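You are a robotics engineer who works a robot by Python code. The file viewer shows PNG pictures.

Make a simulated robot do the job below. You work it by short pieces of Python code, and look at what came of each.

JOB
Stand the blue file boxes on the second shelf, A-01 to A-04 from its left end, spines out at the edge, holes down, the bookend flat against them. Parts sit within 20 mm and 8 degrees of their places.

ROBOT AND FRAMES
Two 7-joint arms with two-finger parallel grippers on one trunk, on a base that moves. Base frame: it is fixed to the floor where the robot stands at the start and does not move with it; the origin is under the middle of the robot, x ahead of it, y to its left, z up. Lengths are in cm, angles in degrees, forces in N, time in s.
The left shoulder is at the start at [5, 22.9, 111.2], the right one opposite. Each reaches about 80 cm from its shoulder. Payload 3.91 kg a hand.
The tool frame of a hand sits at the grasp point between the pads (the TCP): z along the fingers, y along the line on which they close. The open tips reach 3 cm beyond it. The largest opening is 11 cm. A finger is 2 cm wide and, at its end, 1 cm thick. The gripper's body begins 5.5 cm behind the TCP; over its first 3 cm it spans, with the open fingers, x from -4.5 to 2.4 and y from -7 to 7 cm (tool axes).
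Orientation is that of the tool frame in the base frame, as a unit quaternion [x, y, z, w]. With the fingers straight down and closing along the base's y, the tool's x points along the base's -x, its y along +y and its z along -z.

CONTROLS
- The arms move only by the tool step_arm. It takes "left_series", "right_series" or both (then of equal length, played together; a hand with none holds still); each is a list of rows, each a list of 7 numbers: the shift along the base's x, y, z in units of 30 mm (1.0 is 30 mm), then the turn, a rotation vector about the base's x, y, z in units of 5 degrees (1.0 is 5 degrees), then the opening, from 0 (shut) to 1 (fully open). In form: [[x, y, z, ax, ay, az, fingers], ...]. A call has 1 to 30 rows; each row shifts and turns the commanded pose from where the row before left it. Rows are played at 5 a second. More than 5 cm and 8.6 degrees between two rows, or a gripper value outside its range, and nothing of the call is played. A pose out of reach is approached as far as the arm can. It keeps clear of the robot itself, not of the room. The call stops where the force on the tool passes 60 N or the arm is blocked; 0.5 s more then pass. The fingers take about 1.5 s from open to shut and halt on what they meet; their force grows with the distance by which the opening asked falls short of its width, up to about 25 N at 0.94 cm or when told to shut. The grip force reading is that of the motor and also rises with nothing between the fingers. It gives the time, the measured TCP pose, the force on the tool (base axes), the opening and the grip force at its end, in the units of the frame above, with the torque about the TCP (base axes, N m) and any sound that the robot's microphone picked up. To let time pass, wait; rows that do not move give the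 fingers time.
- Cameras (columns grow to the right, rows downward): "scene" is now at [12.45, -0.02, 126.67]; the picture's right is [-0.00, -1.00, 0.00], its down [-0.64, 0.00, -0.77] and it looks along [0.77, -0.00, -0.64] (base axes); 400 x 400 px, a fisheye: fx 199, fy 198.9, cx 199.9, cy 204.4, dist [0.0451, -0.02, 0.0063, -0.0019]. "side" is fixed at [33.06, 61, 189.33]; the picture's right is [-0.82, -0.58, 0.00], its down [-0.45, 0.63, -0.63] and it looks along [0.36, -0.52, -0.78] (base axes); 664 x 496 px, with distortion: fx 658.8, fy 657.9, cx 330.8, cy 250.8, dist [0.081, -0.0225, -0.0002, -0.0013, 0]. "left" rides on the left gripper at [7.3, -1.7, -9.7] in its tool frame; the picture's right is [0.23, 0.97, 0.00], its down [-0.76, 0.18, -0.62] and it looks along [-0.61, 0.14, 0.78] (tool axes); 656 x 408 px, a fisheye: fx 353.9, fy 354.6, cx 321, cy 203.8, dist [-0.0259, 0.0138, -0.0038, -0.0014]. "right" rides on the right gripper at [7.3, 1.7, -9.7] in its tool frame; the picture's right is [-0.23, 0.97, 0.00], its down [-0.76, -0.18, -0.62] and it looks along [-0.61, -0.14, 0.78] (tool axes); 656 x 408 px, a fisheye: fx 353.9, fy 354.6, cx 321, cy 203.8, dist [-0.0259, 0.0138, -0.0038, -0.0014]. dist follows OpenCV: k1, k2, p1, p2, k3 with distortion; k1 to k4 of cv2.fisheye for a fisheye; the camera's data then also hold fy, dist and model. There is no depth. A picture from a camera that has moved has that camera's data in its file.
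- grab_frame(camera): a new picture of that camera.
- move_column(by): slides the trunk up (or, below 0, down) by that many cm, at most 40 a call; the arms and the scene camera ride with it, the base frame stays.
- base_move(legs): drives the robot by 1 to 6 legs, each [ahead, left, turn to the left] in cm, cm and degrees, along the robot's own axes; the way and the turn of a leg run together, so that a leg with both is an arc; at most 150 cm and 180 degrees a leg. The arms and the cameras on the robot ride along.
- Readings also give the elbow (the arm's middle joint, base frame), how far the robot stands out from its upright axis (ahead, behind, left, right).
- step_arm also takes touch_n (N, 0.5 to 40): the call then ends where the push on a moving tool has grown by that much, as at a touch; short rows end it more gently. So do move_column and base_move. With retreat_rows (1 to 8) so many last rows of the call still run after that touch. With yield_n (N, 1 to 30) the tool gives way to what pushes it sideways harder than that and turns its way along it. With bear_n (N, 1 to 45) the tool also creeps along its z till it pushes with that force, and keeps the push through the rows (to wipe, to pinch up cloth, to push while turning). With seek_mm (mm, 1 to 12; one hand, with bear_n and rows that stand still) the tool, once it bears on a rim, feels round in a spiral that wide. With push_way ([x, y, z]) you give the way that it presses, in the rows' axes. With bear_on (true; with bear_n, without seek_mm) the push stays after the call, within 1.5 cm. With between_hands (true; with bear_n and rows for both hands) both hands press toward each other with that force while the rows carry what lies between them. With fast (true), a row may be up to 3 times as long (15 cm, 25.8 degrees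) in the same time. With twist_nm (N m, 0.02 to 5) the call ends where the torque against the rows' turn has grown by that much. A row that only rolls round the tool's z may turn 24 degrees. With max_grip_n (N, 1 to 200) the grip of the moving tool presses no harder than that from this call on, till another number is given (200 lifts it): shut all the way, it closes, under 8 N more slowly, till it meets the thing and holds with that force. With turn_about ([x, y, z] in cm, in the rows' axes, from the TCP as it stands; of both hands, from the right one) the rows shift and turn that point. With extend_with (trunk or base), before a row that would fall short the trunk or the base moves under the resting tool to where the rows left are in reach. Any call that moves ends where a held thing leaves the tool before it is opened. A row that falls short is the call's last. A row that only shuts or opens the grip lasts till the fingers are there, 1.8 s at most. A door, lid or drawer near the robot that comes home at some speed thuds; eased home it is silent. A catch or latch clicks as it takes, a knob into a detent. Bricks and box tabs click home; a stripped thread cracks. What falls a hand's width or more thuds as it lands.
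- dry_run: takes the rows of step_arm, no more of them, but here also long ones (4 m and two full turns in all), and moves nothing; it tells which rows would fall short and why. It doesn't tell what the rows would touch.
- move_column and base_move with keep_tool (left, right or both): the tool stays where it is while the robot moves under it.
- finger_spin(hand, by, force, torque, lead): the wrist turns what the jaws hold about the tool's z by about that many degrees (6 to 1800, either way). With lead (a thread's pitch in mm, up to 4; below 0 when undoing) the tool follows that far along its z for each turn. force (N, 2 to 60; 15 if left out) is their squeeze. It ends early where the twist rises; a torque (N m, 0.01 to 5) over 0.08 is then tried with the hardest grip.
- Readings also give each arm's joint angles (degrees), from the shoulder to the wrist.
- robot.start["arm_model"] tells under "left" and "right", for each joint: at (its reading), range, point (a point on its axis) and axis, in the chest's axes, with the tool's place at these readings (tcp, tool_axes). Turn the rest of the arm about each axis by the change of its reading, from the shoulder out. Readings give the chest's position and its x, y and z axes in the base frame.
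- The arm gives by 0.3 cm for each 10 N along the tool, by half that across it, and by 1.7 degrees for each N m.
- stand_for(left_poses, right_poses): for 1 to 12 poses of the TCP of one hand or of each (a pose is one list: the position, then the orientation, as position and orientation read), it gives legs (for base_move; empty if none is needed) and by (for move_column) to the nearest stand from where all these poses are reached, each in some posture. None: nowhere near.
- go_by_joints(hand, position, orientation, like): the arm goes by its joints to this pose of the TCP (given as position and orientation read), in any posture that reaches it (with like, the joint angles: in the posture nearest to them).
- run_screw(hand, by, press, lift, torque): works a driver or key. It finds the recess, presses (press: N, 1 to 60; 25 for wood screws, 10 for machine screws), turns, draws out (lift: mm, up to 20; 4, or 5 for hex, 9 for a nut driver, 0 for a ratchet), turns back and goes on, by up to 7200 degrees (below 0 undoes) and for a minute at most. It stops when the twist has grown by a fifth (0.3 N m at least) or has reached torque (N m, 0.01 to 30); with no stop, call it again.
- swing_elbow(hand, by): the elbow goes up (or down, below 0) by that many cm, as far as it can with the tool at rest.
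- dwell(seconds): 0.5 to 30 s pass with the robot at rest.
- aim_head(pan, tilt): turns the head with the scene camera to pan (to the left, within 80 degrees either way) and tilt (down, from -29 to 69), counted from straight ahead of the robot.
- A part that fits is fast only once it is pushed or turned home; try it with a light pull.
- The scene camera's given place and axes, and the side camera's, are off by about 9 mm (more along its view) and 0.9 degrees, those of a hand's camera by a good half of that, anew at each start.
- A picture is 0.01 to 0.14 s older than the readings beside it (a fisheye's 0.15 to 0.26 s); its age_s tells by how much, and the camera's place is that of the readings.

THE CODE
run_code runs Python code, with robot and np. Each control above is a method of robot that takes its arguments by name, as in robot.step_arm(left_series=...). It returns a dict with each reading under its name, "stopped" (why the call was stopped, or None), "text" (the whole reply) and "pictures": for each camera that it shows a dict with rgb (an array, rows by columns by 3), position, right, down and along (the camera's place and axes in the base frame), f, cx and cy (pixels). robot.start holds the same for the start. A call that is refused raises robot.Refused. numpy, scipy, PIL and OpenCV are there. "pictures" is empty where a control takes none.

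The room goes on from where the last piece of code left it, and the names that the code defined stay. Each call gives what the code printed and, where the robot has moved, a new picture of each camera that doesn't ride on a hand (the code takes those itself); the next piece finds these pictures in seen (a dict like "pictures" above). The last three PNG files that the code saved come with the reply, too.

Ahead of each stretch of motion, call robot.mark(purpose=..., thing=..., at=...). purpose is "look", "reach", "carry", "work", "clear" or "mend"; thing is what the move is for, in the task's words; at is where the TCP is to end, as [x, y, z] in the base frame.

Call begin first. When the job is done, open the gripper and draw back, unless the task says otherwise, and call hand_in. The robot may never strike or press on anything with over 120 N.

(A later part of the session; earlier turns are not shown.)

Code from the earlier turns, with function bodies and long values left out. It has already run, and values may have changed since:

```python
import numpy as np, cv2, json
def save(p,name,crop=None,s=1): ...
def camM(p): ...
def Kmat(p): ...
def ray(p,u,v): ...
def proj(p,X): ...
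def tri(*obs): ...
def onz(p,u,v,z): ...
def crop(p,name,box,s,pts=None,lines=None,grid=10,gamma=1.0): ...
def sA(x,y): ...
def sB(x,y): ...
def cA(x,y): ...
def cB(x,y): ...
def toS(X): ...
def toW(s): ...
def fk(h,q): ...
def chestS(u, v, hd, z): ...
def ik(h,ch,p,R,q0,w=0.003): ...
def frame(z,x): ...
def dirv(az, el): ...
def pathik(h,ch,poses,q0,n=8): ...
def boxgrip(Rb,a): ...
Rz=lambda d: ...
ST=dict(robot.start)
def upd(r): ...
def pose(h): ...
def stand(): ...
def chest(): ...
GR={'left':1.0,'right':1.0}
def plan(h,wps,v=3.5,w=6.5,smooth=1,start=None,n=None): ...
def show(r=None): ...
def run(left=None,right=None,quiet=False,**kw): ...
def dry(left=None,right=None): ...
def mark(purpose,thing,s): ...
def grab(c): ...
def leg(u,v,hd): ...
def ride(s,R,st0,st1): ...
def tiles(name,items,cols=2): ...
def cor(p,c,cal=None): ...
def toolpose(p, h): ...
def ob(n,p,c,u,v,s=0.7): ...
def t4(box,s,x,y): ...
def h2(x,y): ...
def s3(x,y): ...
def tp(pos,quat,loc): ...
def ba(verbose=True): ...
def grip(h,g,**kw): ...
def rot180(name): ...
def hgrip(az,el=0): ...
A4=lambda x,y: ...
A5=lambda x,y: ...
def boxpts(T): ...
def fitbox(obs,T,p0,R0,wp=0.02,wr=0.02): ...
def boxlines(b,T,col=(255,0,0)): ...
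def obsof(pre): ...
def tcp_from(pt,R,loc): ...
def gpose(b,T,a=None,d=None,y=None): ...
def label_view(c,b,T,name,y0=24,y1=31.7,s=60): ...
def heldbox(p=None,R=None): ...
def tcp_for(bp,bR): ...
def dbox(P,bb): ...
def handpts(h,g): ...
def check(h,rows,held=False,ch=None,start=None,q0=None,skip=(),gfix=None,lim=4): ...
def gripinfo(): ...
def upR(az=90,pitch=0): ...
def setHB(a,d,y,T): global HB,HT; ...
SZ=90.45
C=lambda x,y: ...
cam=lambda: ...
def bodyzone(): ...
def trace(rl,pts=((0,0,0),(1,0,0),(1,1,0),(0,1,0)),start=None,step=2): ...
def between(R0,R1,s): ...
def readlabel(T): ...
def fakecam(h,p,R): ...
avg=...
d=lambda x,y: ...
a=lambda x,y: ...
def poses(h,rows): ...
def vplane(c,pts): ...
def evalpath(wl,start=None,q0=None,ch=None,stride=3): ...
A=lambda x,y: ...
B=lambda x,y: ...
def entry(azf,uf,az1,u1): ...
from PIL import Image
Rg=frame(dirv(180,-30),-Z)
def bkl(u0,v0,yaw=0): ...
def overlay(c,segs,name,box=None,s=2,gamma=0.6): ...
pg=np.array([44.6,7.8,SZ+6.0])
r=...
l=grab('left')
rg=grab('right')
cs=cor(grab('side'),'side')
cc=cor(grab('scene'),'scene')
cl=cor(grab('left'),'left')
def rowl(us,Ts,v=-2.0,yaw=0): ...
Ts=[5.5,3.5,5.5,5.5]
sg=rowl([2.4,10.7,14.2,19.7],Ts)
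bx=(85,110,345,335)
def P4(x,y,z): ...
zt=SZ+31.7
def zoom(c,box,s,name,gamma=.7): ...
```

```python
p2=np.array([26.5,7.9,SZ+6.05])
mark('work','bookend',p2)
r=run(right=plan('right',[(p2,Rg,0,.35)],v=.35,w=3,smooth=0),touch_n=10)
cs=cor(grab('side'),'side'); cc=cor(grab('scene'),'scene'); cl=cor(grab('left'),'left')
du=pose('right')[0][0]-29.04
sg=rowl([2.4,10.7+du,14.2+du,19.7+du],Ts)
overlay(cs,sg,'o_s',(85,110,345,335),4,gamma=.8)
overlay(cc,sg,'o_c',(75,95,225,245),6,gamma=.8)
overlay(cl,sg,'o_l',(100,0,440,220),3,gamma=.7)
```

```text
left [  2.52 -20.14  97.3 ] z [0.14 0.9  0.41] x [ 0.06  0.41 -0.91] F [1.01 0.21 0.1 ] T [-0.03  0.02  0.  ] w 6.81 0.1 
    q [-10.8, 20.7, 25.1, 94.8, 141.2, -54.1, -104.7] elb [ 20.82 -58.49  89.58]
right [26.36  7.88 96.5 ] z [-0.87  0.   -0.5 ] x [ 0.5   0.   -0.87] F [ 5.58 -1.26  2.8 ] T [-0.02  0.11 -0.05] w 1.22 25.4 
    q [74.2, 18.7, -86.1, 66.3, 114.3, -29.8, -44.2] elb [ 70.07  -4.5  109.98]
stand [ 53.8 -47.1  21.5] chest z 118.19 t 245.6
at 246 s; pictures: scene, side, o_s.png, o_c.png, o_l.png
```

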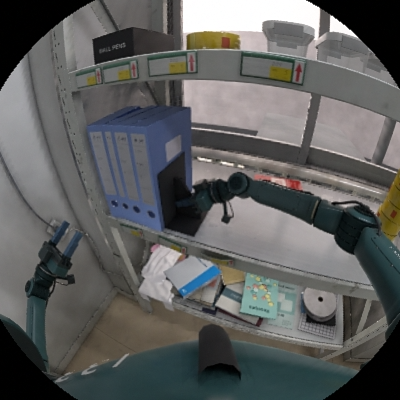

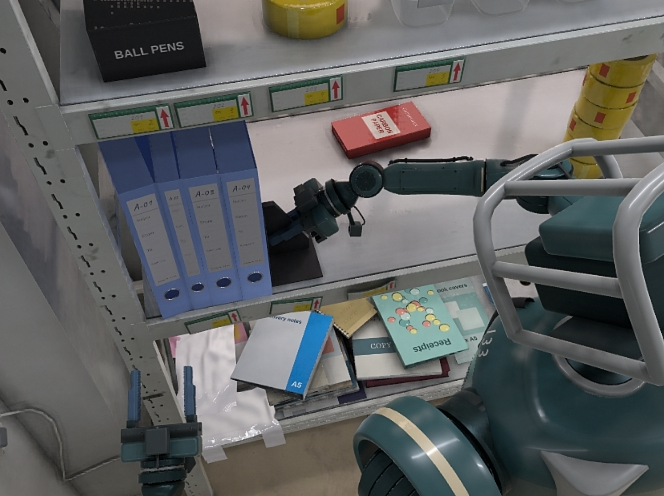

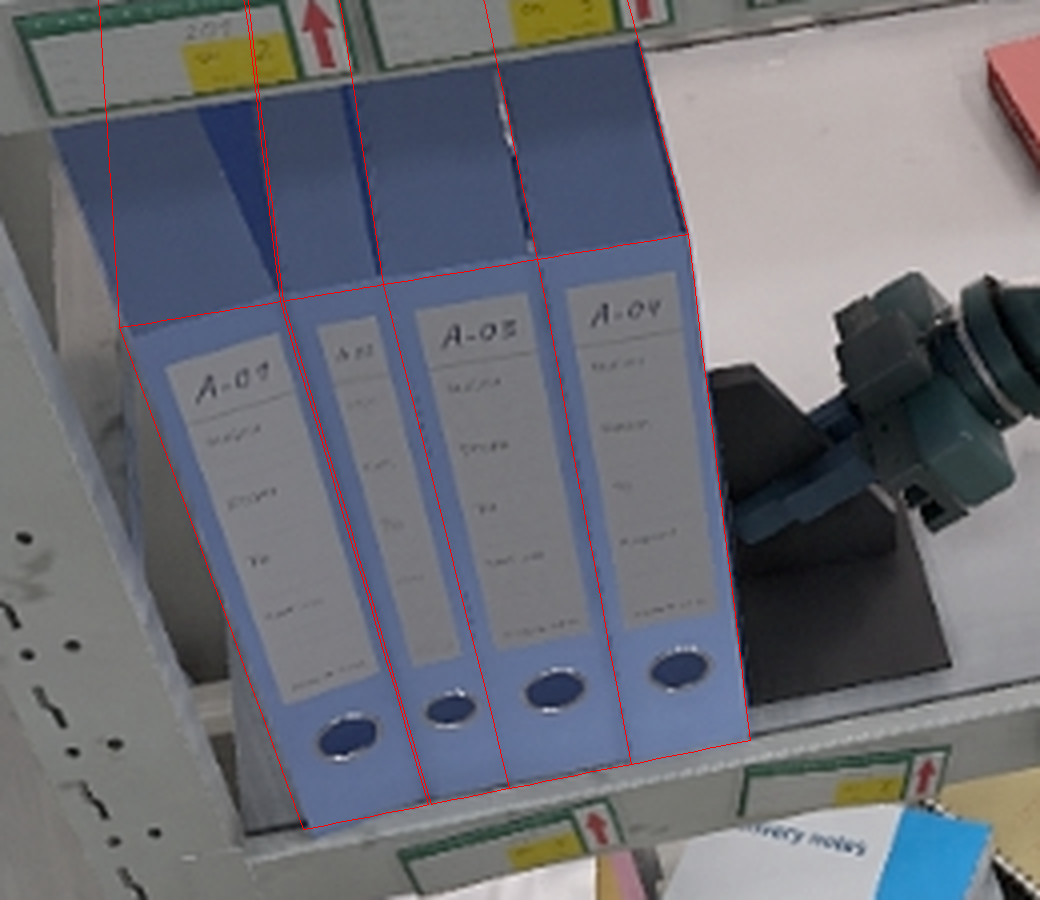

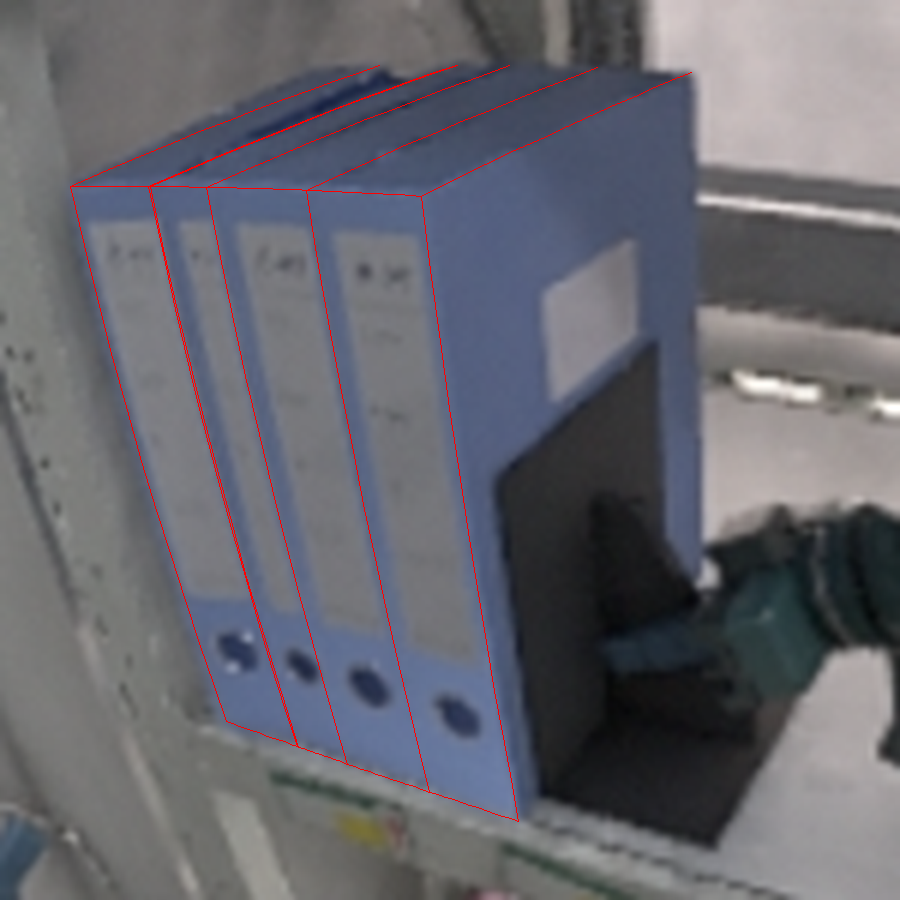

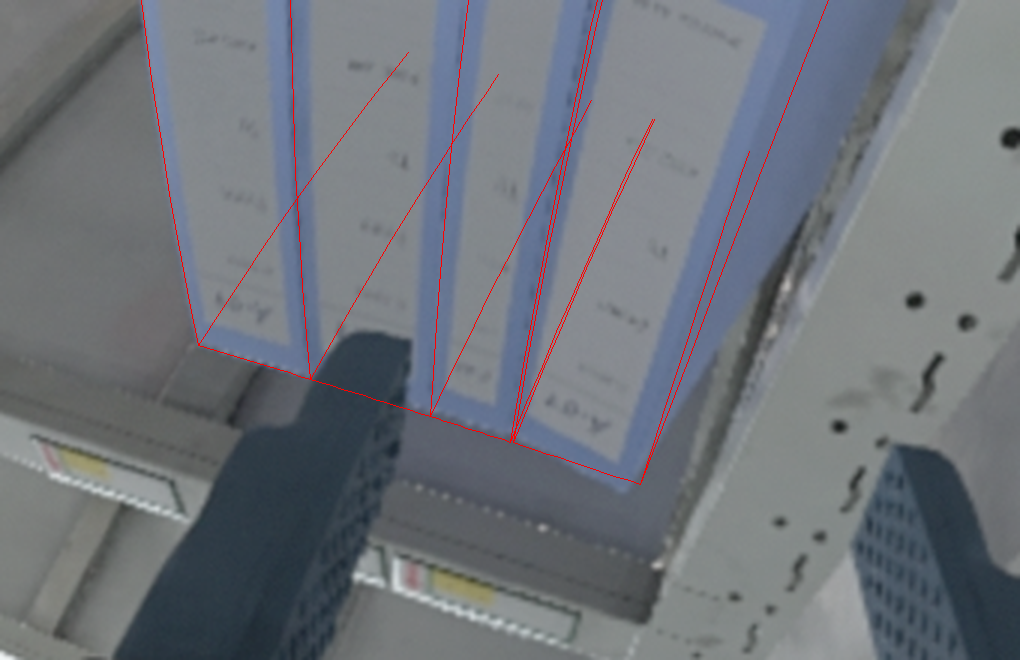

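```python
p3=np.array([23.2,7.9,SZ+6.05])
mark('work','bookend',p3)
r=run(right=plan('right',[(p3,Rg,0,.25)],v=.25,w=3,smooth=0),touch_n=7)
cs=cor(grab('side'),'side'); cc=cor(grab('scene'),'scene'); cl=cor(grab('left'),'left')
du=pose('right')[0][0]-29.04
sg=rowl([5.2+du,10.7+du,14.2+du,19.7+du],Ts)
overlay(cs,sg,'o_s',(85,110,345,335),4,gamma=.8)
overlay(cc,sg,'o_c',(75,95,225,245),6,gamma=.8)
overlay(cl,sg,'o_l',(100,0,440,220),3,gamma=.7)
print(du)
```

```text
STOPPED stopped in row 6 (right hand): the force on the tool changed by as much as was asked; the commanded pose now lies on the row's line, as far along as the tool got
left [  2.47 -20.14  97.27] z [0.14 0.9  0.41] x [ 0.06  0.41 -0.91] F [-0.05  0.22  0.3 ] T [ 0.    0.   -0.02] w 6.81 0.0 
    q [-10.8, 20.7, 25.1, 94.8, 141.2, -54.1, -104.7] elb [ 20.82 -58.49  89.58]
right [25.08  7.86 96.53] z [-0.87  0.   -0.5 ] x [ 0.5  -0.   -0.87] F [0.02 1.2  1.2 ] T [-0.08  0.38 -0.06] w 1.23 24.9 
    q [74.1, 16.5, -85.6, 63.9, 114.0, -30.0, -44.3] elb [ 68.71  -4.29 110.16]
stand [ 53.8 -47.1  21.5] chest z 118.19 t 247.4
-3.9595681520229355
at 247 s; pictures: scene, side, o_s.png, o_c.png, o_l.png
```

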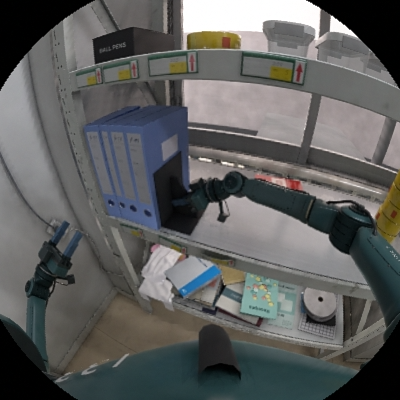

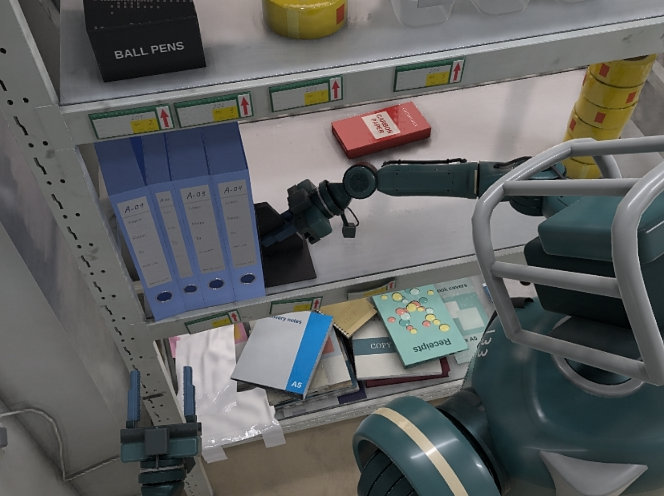

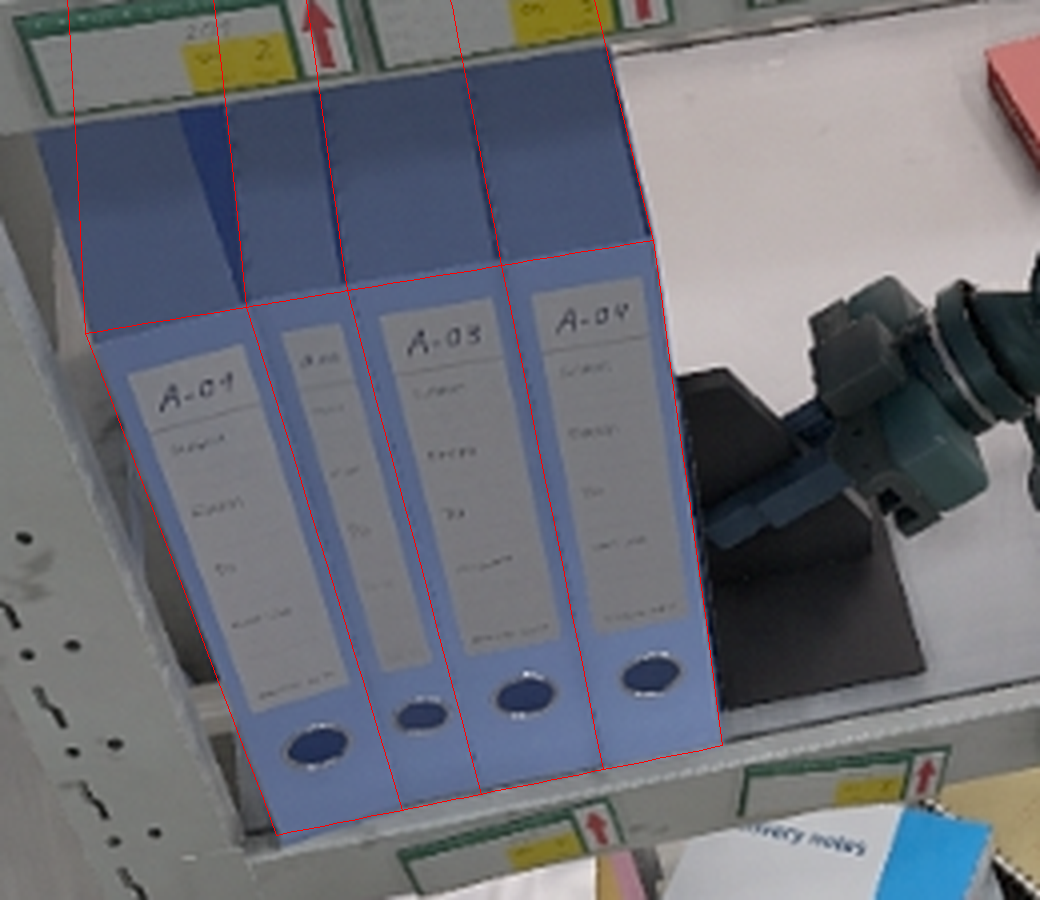

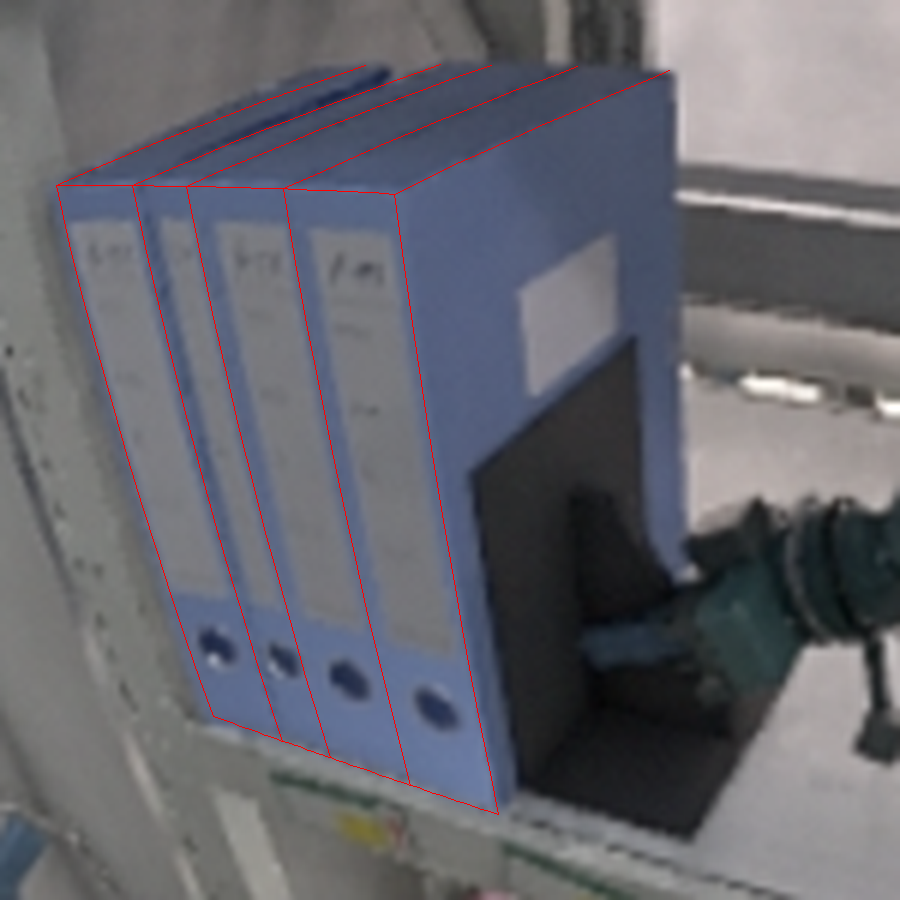

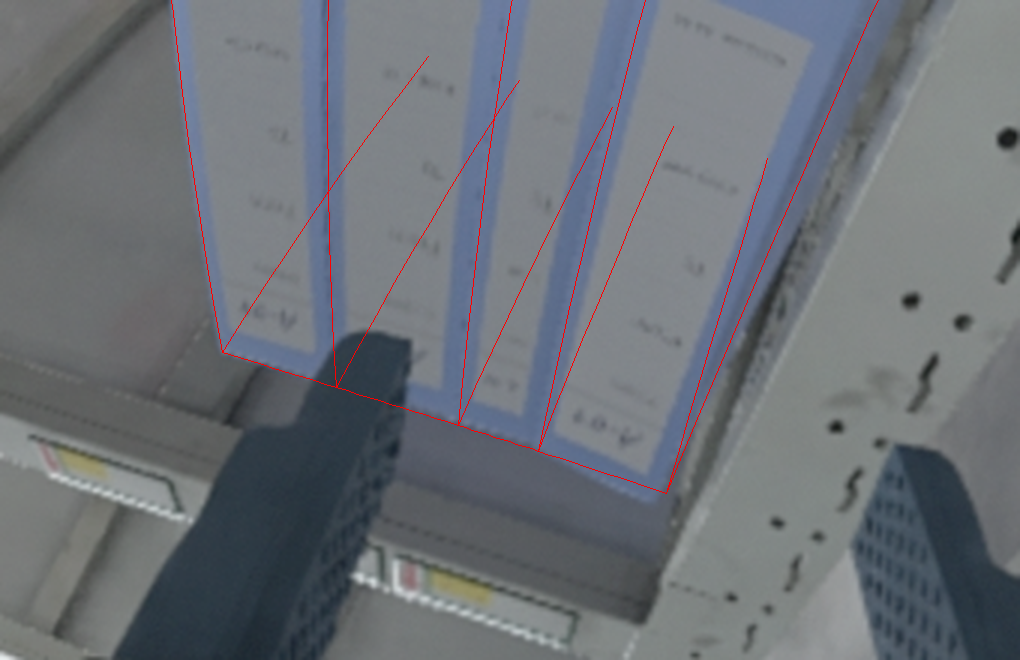

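```python
p3=np.array([23.0,7.9,SZ+6.05])
mark('work','bookend',p3)
r=run(right=plan('right',[(p3,Rg,0,.22)],v=.22,w=3,smooth=0),touch_n=16)
cs=cor(grab('side'),'side'); cc=cor(grab('scene'),'scene'); cl=cor(grab('left'),'left')
du=pose('right')[0][0]-29.04
sg=rowl([5.2+du,10.7+du,14.2+du,19.7+du],Ts)
overlay(cs,sg,'o_s',(85,110,345,335),4,gamma=.8)
overlay(cc,sg,'o_c',(75,95,225,245),6,gamma=.8)
overlay(cl,sg,'o_l',(100,0,440,220),3,gamma=.7)
print(du)
```

```text
left [  2.53 -20.14  97.31] z [0.14 0.9  0.41] x [ 0.06  0.41 -0.91] F [-0.08 -0.07  0.4 ] T [ 0.01 -0.02 -0.02] w 6.81 0.0 
    q [-10.8, 20.7, 25.1, 94.8, 141.2, -54.1, -104.7] elb [ 20.82 -58.49  89.58]
right [23.47  8.   96.54] z [-0.87  0.   -0.5 ] x [ 0.5  -0.   -0.87] F [ 6.68 -0.7   2.6 ] T [-0.05  0.38  0.1 ] w 1.22 25.4 
    q [73.8, 12.6, -84.5, 59.1, 114.0, -31.0, -45.5] elb [ 66.69  -5.01 109.96]
stand [ 53.8 -47.1  21.5] chest z 118.19 t 249.7
-5.565370514981424
at 250 s; pictures: scene, side, o_s.png, o_c.png, o_l.png
```

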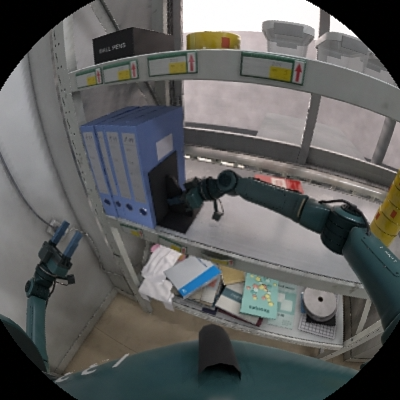

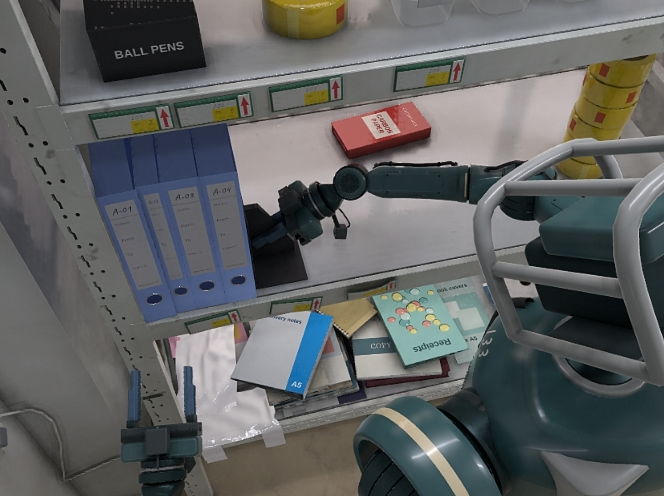

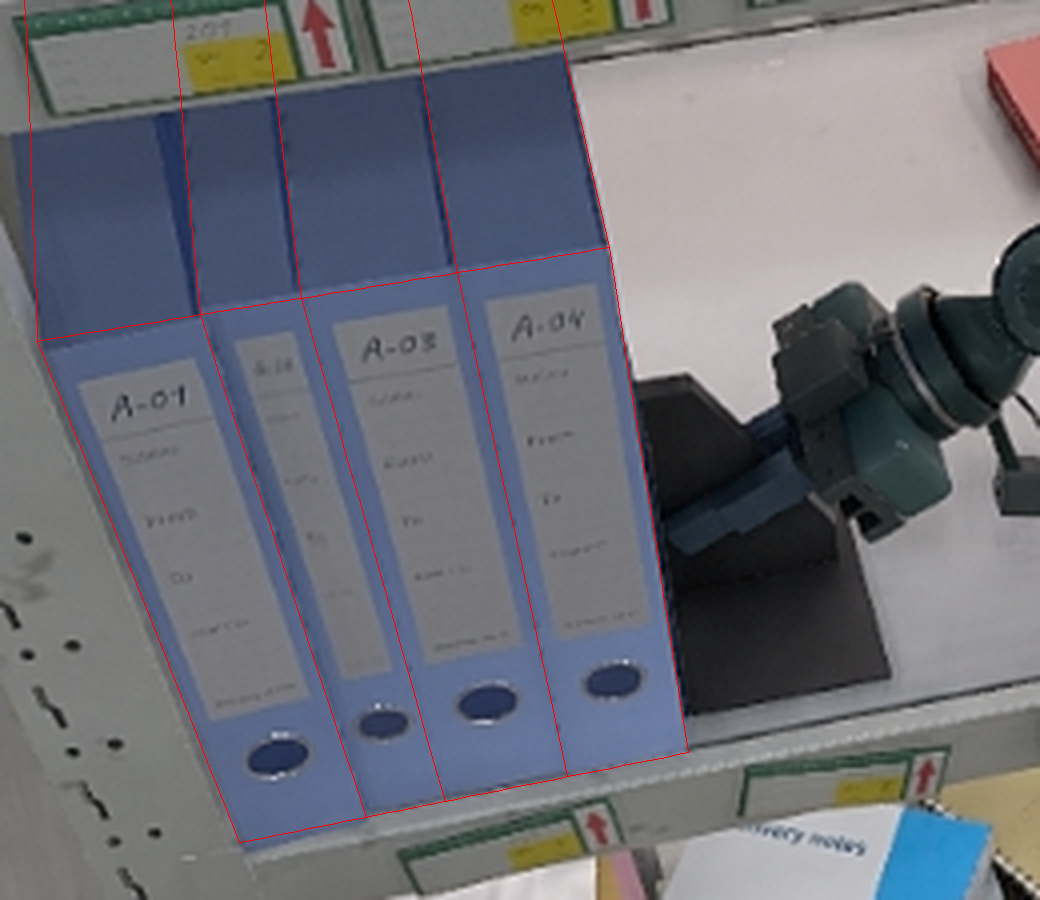

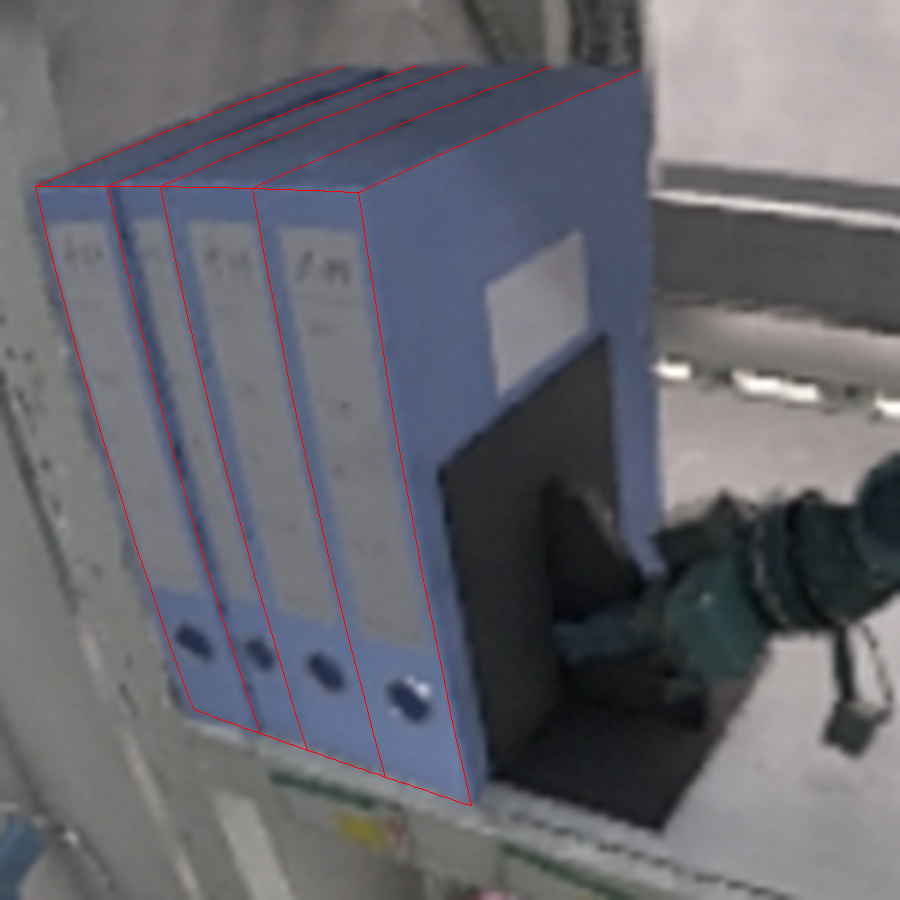

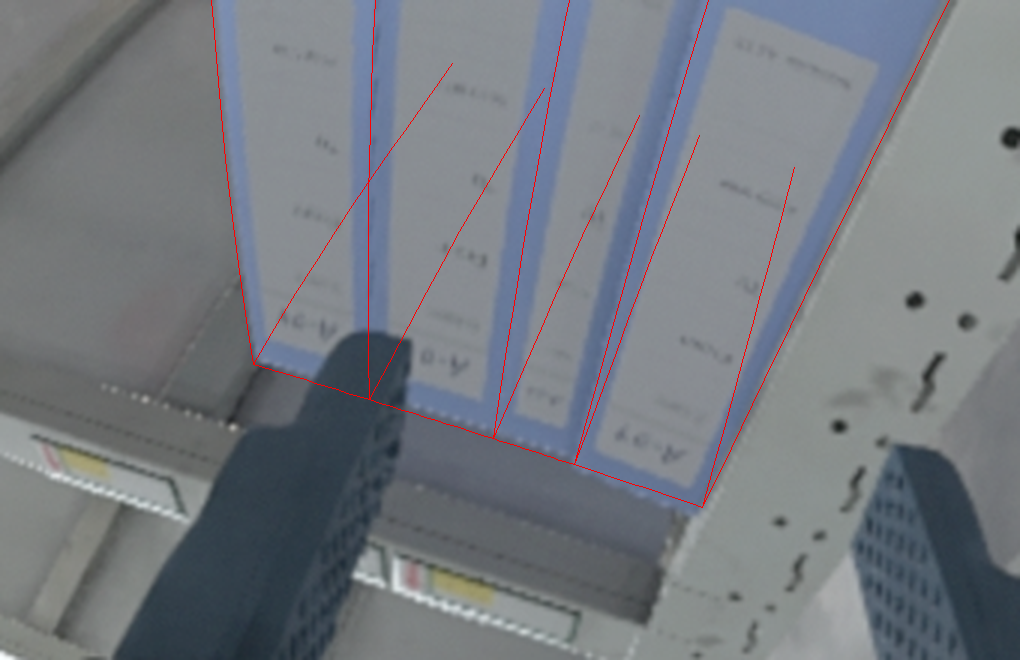

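```python
p,R=pose('right')
rel=[list(x) for x in plan('right',[(p+[0.3,0,0],R,0,.3)],smooth=0,n=1)]
rel=[rel[0][:6]+[0.0]]+[[0,0,0,0,0,0,0.45]]
pe=np.array([45,-11,107.])
Re=Rz(-22)@Rg
wl=[(p-3*Rg[:,2],Rg,0.5,1.0),(p-8.5*Rg[:,2],Rg,0.65,1.8),(np.array([38,1.5,104.5]),Rz(-8)@Rg,0.8,2.6),(pe,Re,0.9,2.8)]
GRs=GR['right']; GR['right']=0.45
rb=[list(x) for x in plan('right',wl,v=2.5,w=5)]
GR['right']=GRs
print(np.round(rel,2)); print(np.round(rb,2))
d_=dry(right=rel+rb); print(d_['text'])
if 'every row' in d_['text']:
    mark('clear','bookend',pe)
    r=run(right=rel)
    if r['stopped'] is None and ST['right_grip_width']>3:
        r=run(right=rb)
    rg=grab('right'); Image.fromarray((255*(rg['rgb']/255.)**.7).astype(np.uint8)).save('/tmp/a_right.png')
```

```text
[[-0.07 -0.08  0.    0.    0.    0.    0.  ]
 [ 0.    0.    0.    0.    0.    0.    0.45]]
[[-0.04 -0.05  0.04 -0.    0.    0.    0.45]
 [-0.13 -0.16  0.12 -0.01  0.01  0.01  0.47]
 [-0.18 -0.21  0.16 -0.01  0.02  0.01  0.48]
 [-0.21 -0.24  0.19 -0.01  0.01  0.01  0.5 ]
 [-0.28 -0.32  0.24 -0.    0.01  0.    0.54]
 [-0.32 -0.37  0.28 -0.    0.    0.    0.59]
 [-0.39 -0.33  0.29  0.   -0.   -0.06  0.63]
 [-0.58 -0.21  0.29  0.   -0.   -0.22  0.67]
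 [-0.73 -0.12  0.29 -0.    0.   -0.35  0.71]
 [-0.76 -0.09  0.3   0.   -0.   -0.38  0.74]
 [-0.78 -0.06  0.28 -0.    0.   -0.4   0.78]
 [-0.81  0.03  0.23 -0.    0.   -0.44  0.81]
 [-0.85  0.14  0.17  0.   -0.   -0.5   0.83]
 [-0.86  0.18  0.15 -0.    0.   -0.51  0.85]
 [-0.86  0.18  0.15 -0.    0.   -0.51  0.86]
 [-0.86  0.18  0.15  0.    0.   -0.51  0.88]
 [-0.64  0.13  0.11  0.   -0.   -0.38  0.9 ]
 [-0.21  0.04  0.04 -0.    0.   -0.13  0.9 ]]
20 rows: right hand would fall short: row 19, 20 (row 19: joint 4 at its end (1 is at the shoulder); short by 0.5 cm and 0.0 degrees; the last pose is in reach with the trunk moved by -10.0 cm; with extend_with the robot looks for a place from which the rows are in reach)
right hand would fall short: row 19, 20 (row 19: joint 4 at its end (1 is at the shoulder); short by 0.5 cm and 0.0 degrees; the last pose is in reach with the trunk moved by -10.0 cm; with extend_with the robot looks for a place from which the rows are in reach)
at 250 s; pictures: scene, side
```

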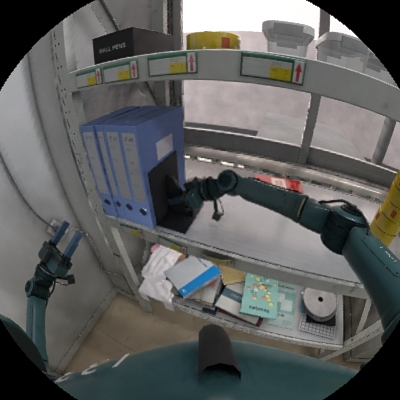

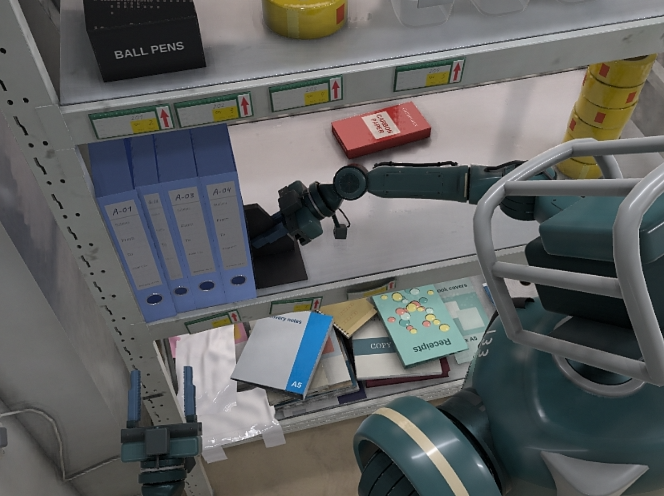

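```python
pe=np.array([43,0,105.5])
Re=Rz(-8)@Rg
wl=[(p-3*Rg[:,2],Rg,0.5,1.0),(p-8.5*Rg[:,2],Rg,0.7,1.9),(pe,Re,1.0,2.6)]
GRs=GR['right']; GR['right']=0.45
rb=[list(x) for x in plan('right',wl,v=2.5,w=5)]
GR['right']=GRs
d_=dry(right=rel+rb); print(d_['text'])
if 'every row' in d_['text']:
    mark('clear','bookend',pe)
    r=run(right=rel)
    if r['stopped'] is None and ST['right_grip_width']>3:
        r=run(right=rb)
    rg=grab('right'); Image.fromarray((255*(rg['rgb']/255.)**.7).astype(np.uint8)).save('/tmp/a_right.png')
```

```text
16 rows: every row is in reach
every row is in reach
left [  2.48 -20.13  97.27] z [0.14 0.9  0.41] x [ 0.06  0.41 -0.91] F [-0.31 -0.4  -0.3 ] T [ 0.   -0.04  0.04] w 6.81 0.1 
    q [-10.8, 20.7, 25.1, 94.8, 141.2, -54.1, -104.7] elb [ 20.82 -58.49  89.58]
right [23.52  8.01 96.33] z [-0.86  0.   -0.5 ] x [ 0.5   0.   -0.86] F [ 0.01 -0.78 -0.2 ] T [-0.01  0.06 -0.01] w 4.99 0.0 
    q [74.1, 12.8, -84.9, 59.5, 113.5, -31.0, -44.9] elb [ 67.18  -5.   109.51]
stand [ 53.8 -47.1  21.5] chest z 118.19 t 250.8
left [  2.47 -20.14  97.27] z [0.14 0.9  0.41] x [ 0.06  0.41 -0.91] F [-0.11 -0.49  0.4 ] T [-0.02  0.01  0.02] w 6.81 0.0 
    q [-10.8, 20.6, 25.0, 94.6, 141.2, -54.3, -104.9] elb [ 21.24 -58.78  89.85]
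right [ 42.87  -0.18 105.44] z [-0.85  0.12 -0.51] x [ 0.5  -0.07 -0.86] F [-0.24 -1.4   0.2 ] T [ 0.03 -0.    0.02] w 10.87 0.1 
    q [94.1, 54.9, -101.2, 118.1, 82.2, -22.6, 6.8] elb [ 88.51  -7.39 119.48]
stand [ 53.8 -47.1  21.5] chest z 118.36 t 254.0
at 254 s; pictures: scene, side, a_right.png
```

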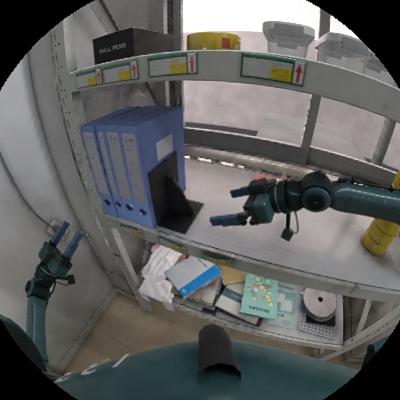

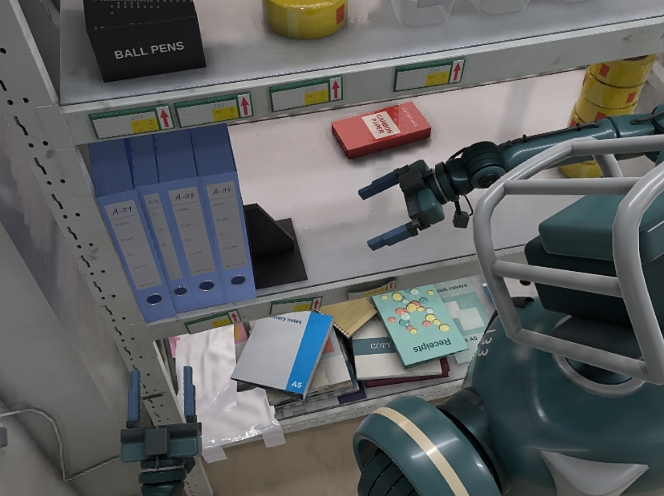

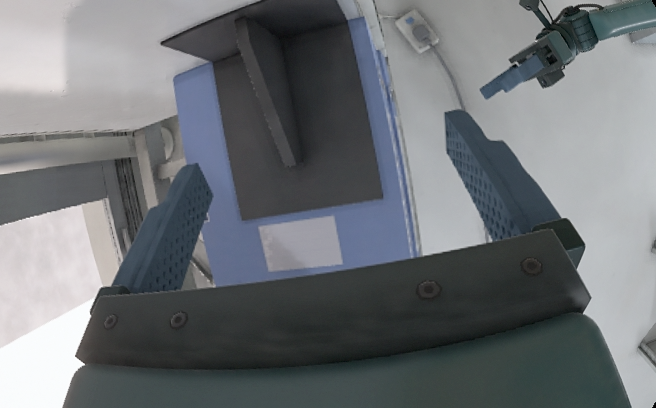

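```python
cs0=cor(avg('side'),'side') if False else cor(grab('side'),'side')
def mean_img(cam,n=5): return np.mean([grab(cam)['rgb'].astype(float) for _ in range(n)],0)
m0=mean_img('side')
r=robot.dwell(seconds=4); upd(r); print(ST['t'], r.get('heard'))
m1=mean_img('side')
cs=cor(grab('side'),'side'); cs['rgb']=m1.astype(np.uint8)
cc=cor(grab('scene'),'scene'); cr=cor(grab('right'),'right')
import cv2
for nm,(x0,y0,x1,y1) in {'row':(100,150,255,315),'bookend':(250,200,312,295)}.items():
    a0=m0[y0:y1,x0:x1].mean(2); a1=m1[y0:y1,x0:x1].mean(2)
    print(nm,'shift px',cv2.phaseCorrelate(a0,a1)[0],'rms',np.std(a0-a1).round(2))
sg=rowl([-0.36,5.14,8.64,14.14],Ts)
overlay(cs,sg+bkl(19.7,7.9),'o_s',(80,110,320,335),4,gamma=.8)
overlay(cr,bkl(19.7,7.9)+[(np.array([19.64,-2,SZ]),np.array([19.64,-2,SZ+31.7])),(np.array([19.64,21.6,SZ]),np.array([19.64,21.6,SZ+31.7])),(np.array([19.64,-2,SZ]),np.array([19.64,21.6,SZ]))],'o_r',(140,0,460,290),3,gamma=.7)
bx=(80,110,320,335)
Image.fromarray((255*(m1/255.)**.8).astype(np.uint8)).crop(bx).resize((960,900),Image.LANCZOS).save('/tmp/o_p.png')
```

```text
258.0 None
row shift px (-0.0012915493912828424, 0.002031365404818075) rms 0.42
bookend shift px (0.025076802425331834, 0.01705386897857153) rms 0.47
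at 258 s; pictures: scene, side, o_s.png, o_r.png, o_p.png
```

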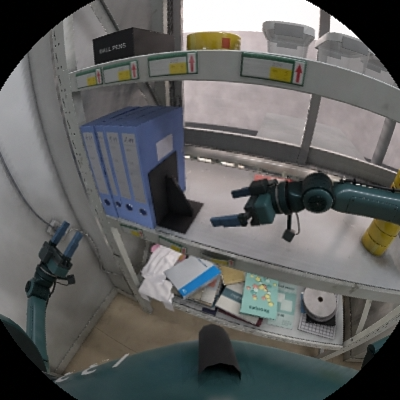

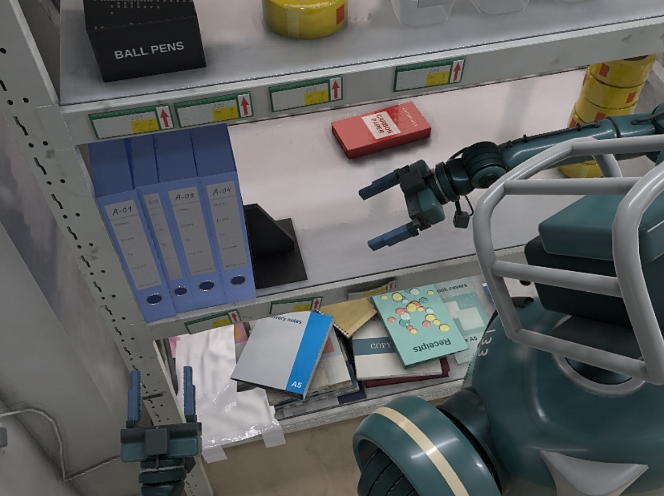

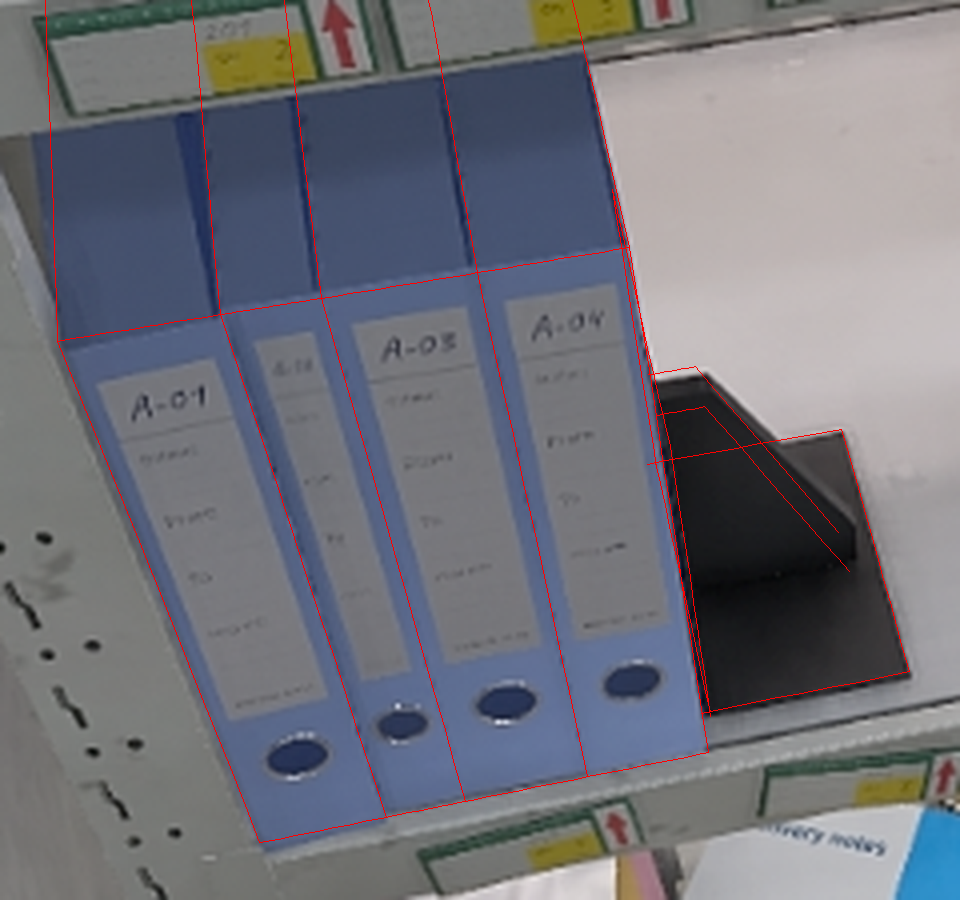

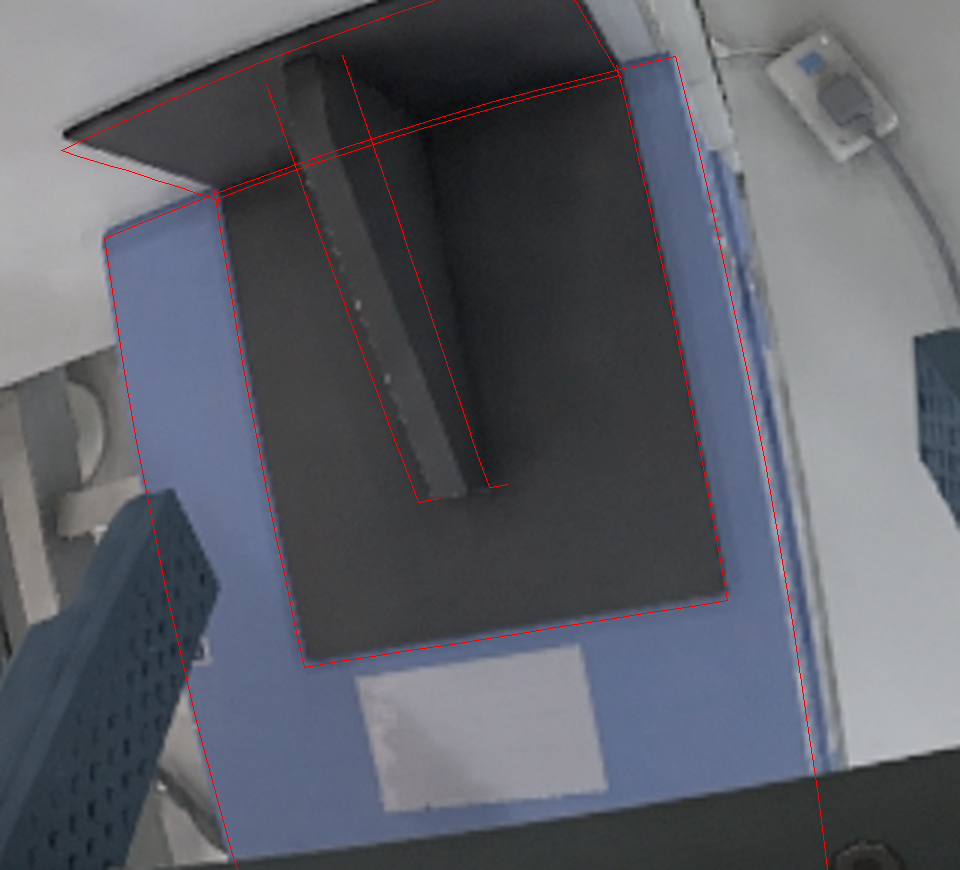

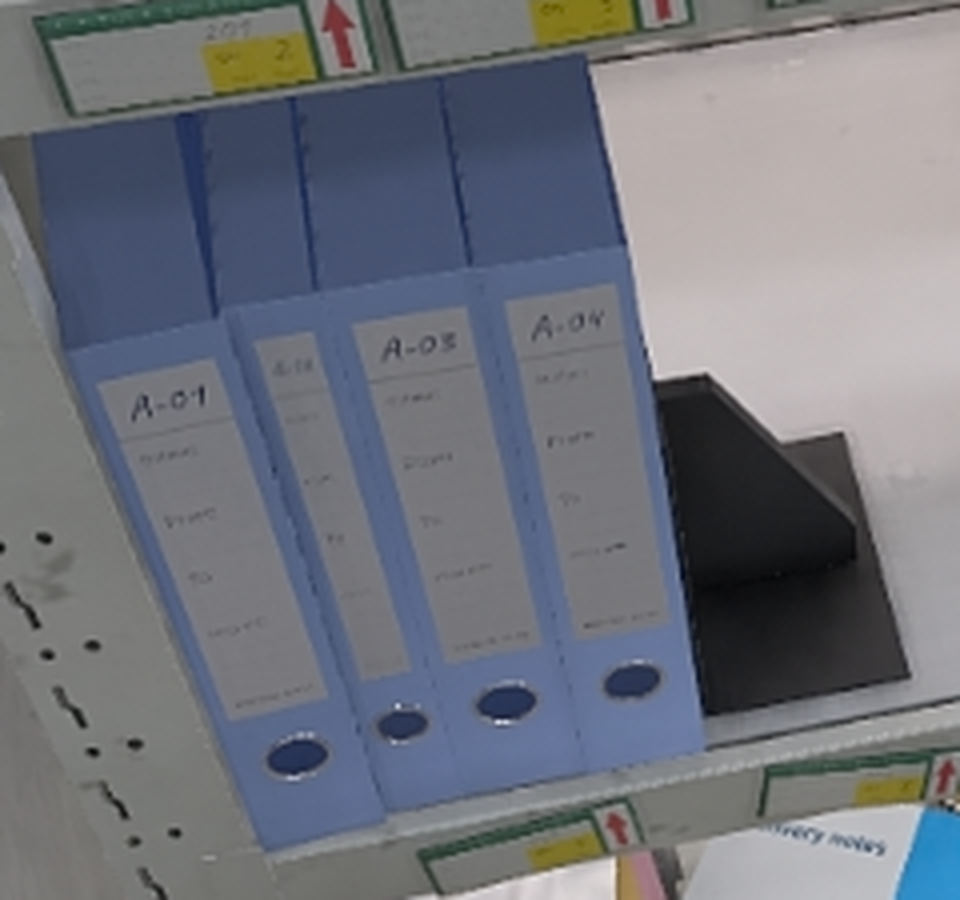

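```python
bx=(80,110,320,335)
for nm,pt_ in [('A1 bottom left',(266,852)),('A1 bottom right',(388,821)),('A2 bottom left',(386,814)),('A3/A4',(588,773)),('A4 bottom right',(706,750)),('foot front right',(910,677)),('foot back right',(845,433))]:
    print(nm,P4(*pt_,SZ))
for nm,a_,b_ in [('A1 L',(66,351),(34,133)),('A2 R',(314,292),(292,97)),('A3 R',(468,267),(440,78)),('A4 R',(624,245),(584,55))]:
    A_,B_=P4(*a_,zt),P4(*b_,zt); d__=B_-A_
    print(nm,A_,'yaw',round(np.degrees(np.arctan2(-d__[0],d__[1])),1))
```

```text
A1 bottom left [-0.12 -2.6  90.45]
A1 bottom right [ 5.21 -2.25 90.45]
A2 bottom left [ 5.16 -1.85 90.45]
A3/A4 [14.18 -1.82 90.45]
A4 bottom right [19.57 -1.86 90.45]
foot front right [29.52 -0.03 90.45]
foot back right [29.68 15.82 90.45]
A1 L [ -0.09  -2.58 122.15] yaw 4.1
A2 R [  8.42  -1.64 122.15] yaw -0.3
A3 R [ 13.86  -1.65 122.15] yaw -1.0
A4 R [ 19.47  -1.85 122.15] yaw -0.6
at 258 s; pictures: none, as the robot has not moved
```

Request:
hand_in()

```text
Handed in.
```

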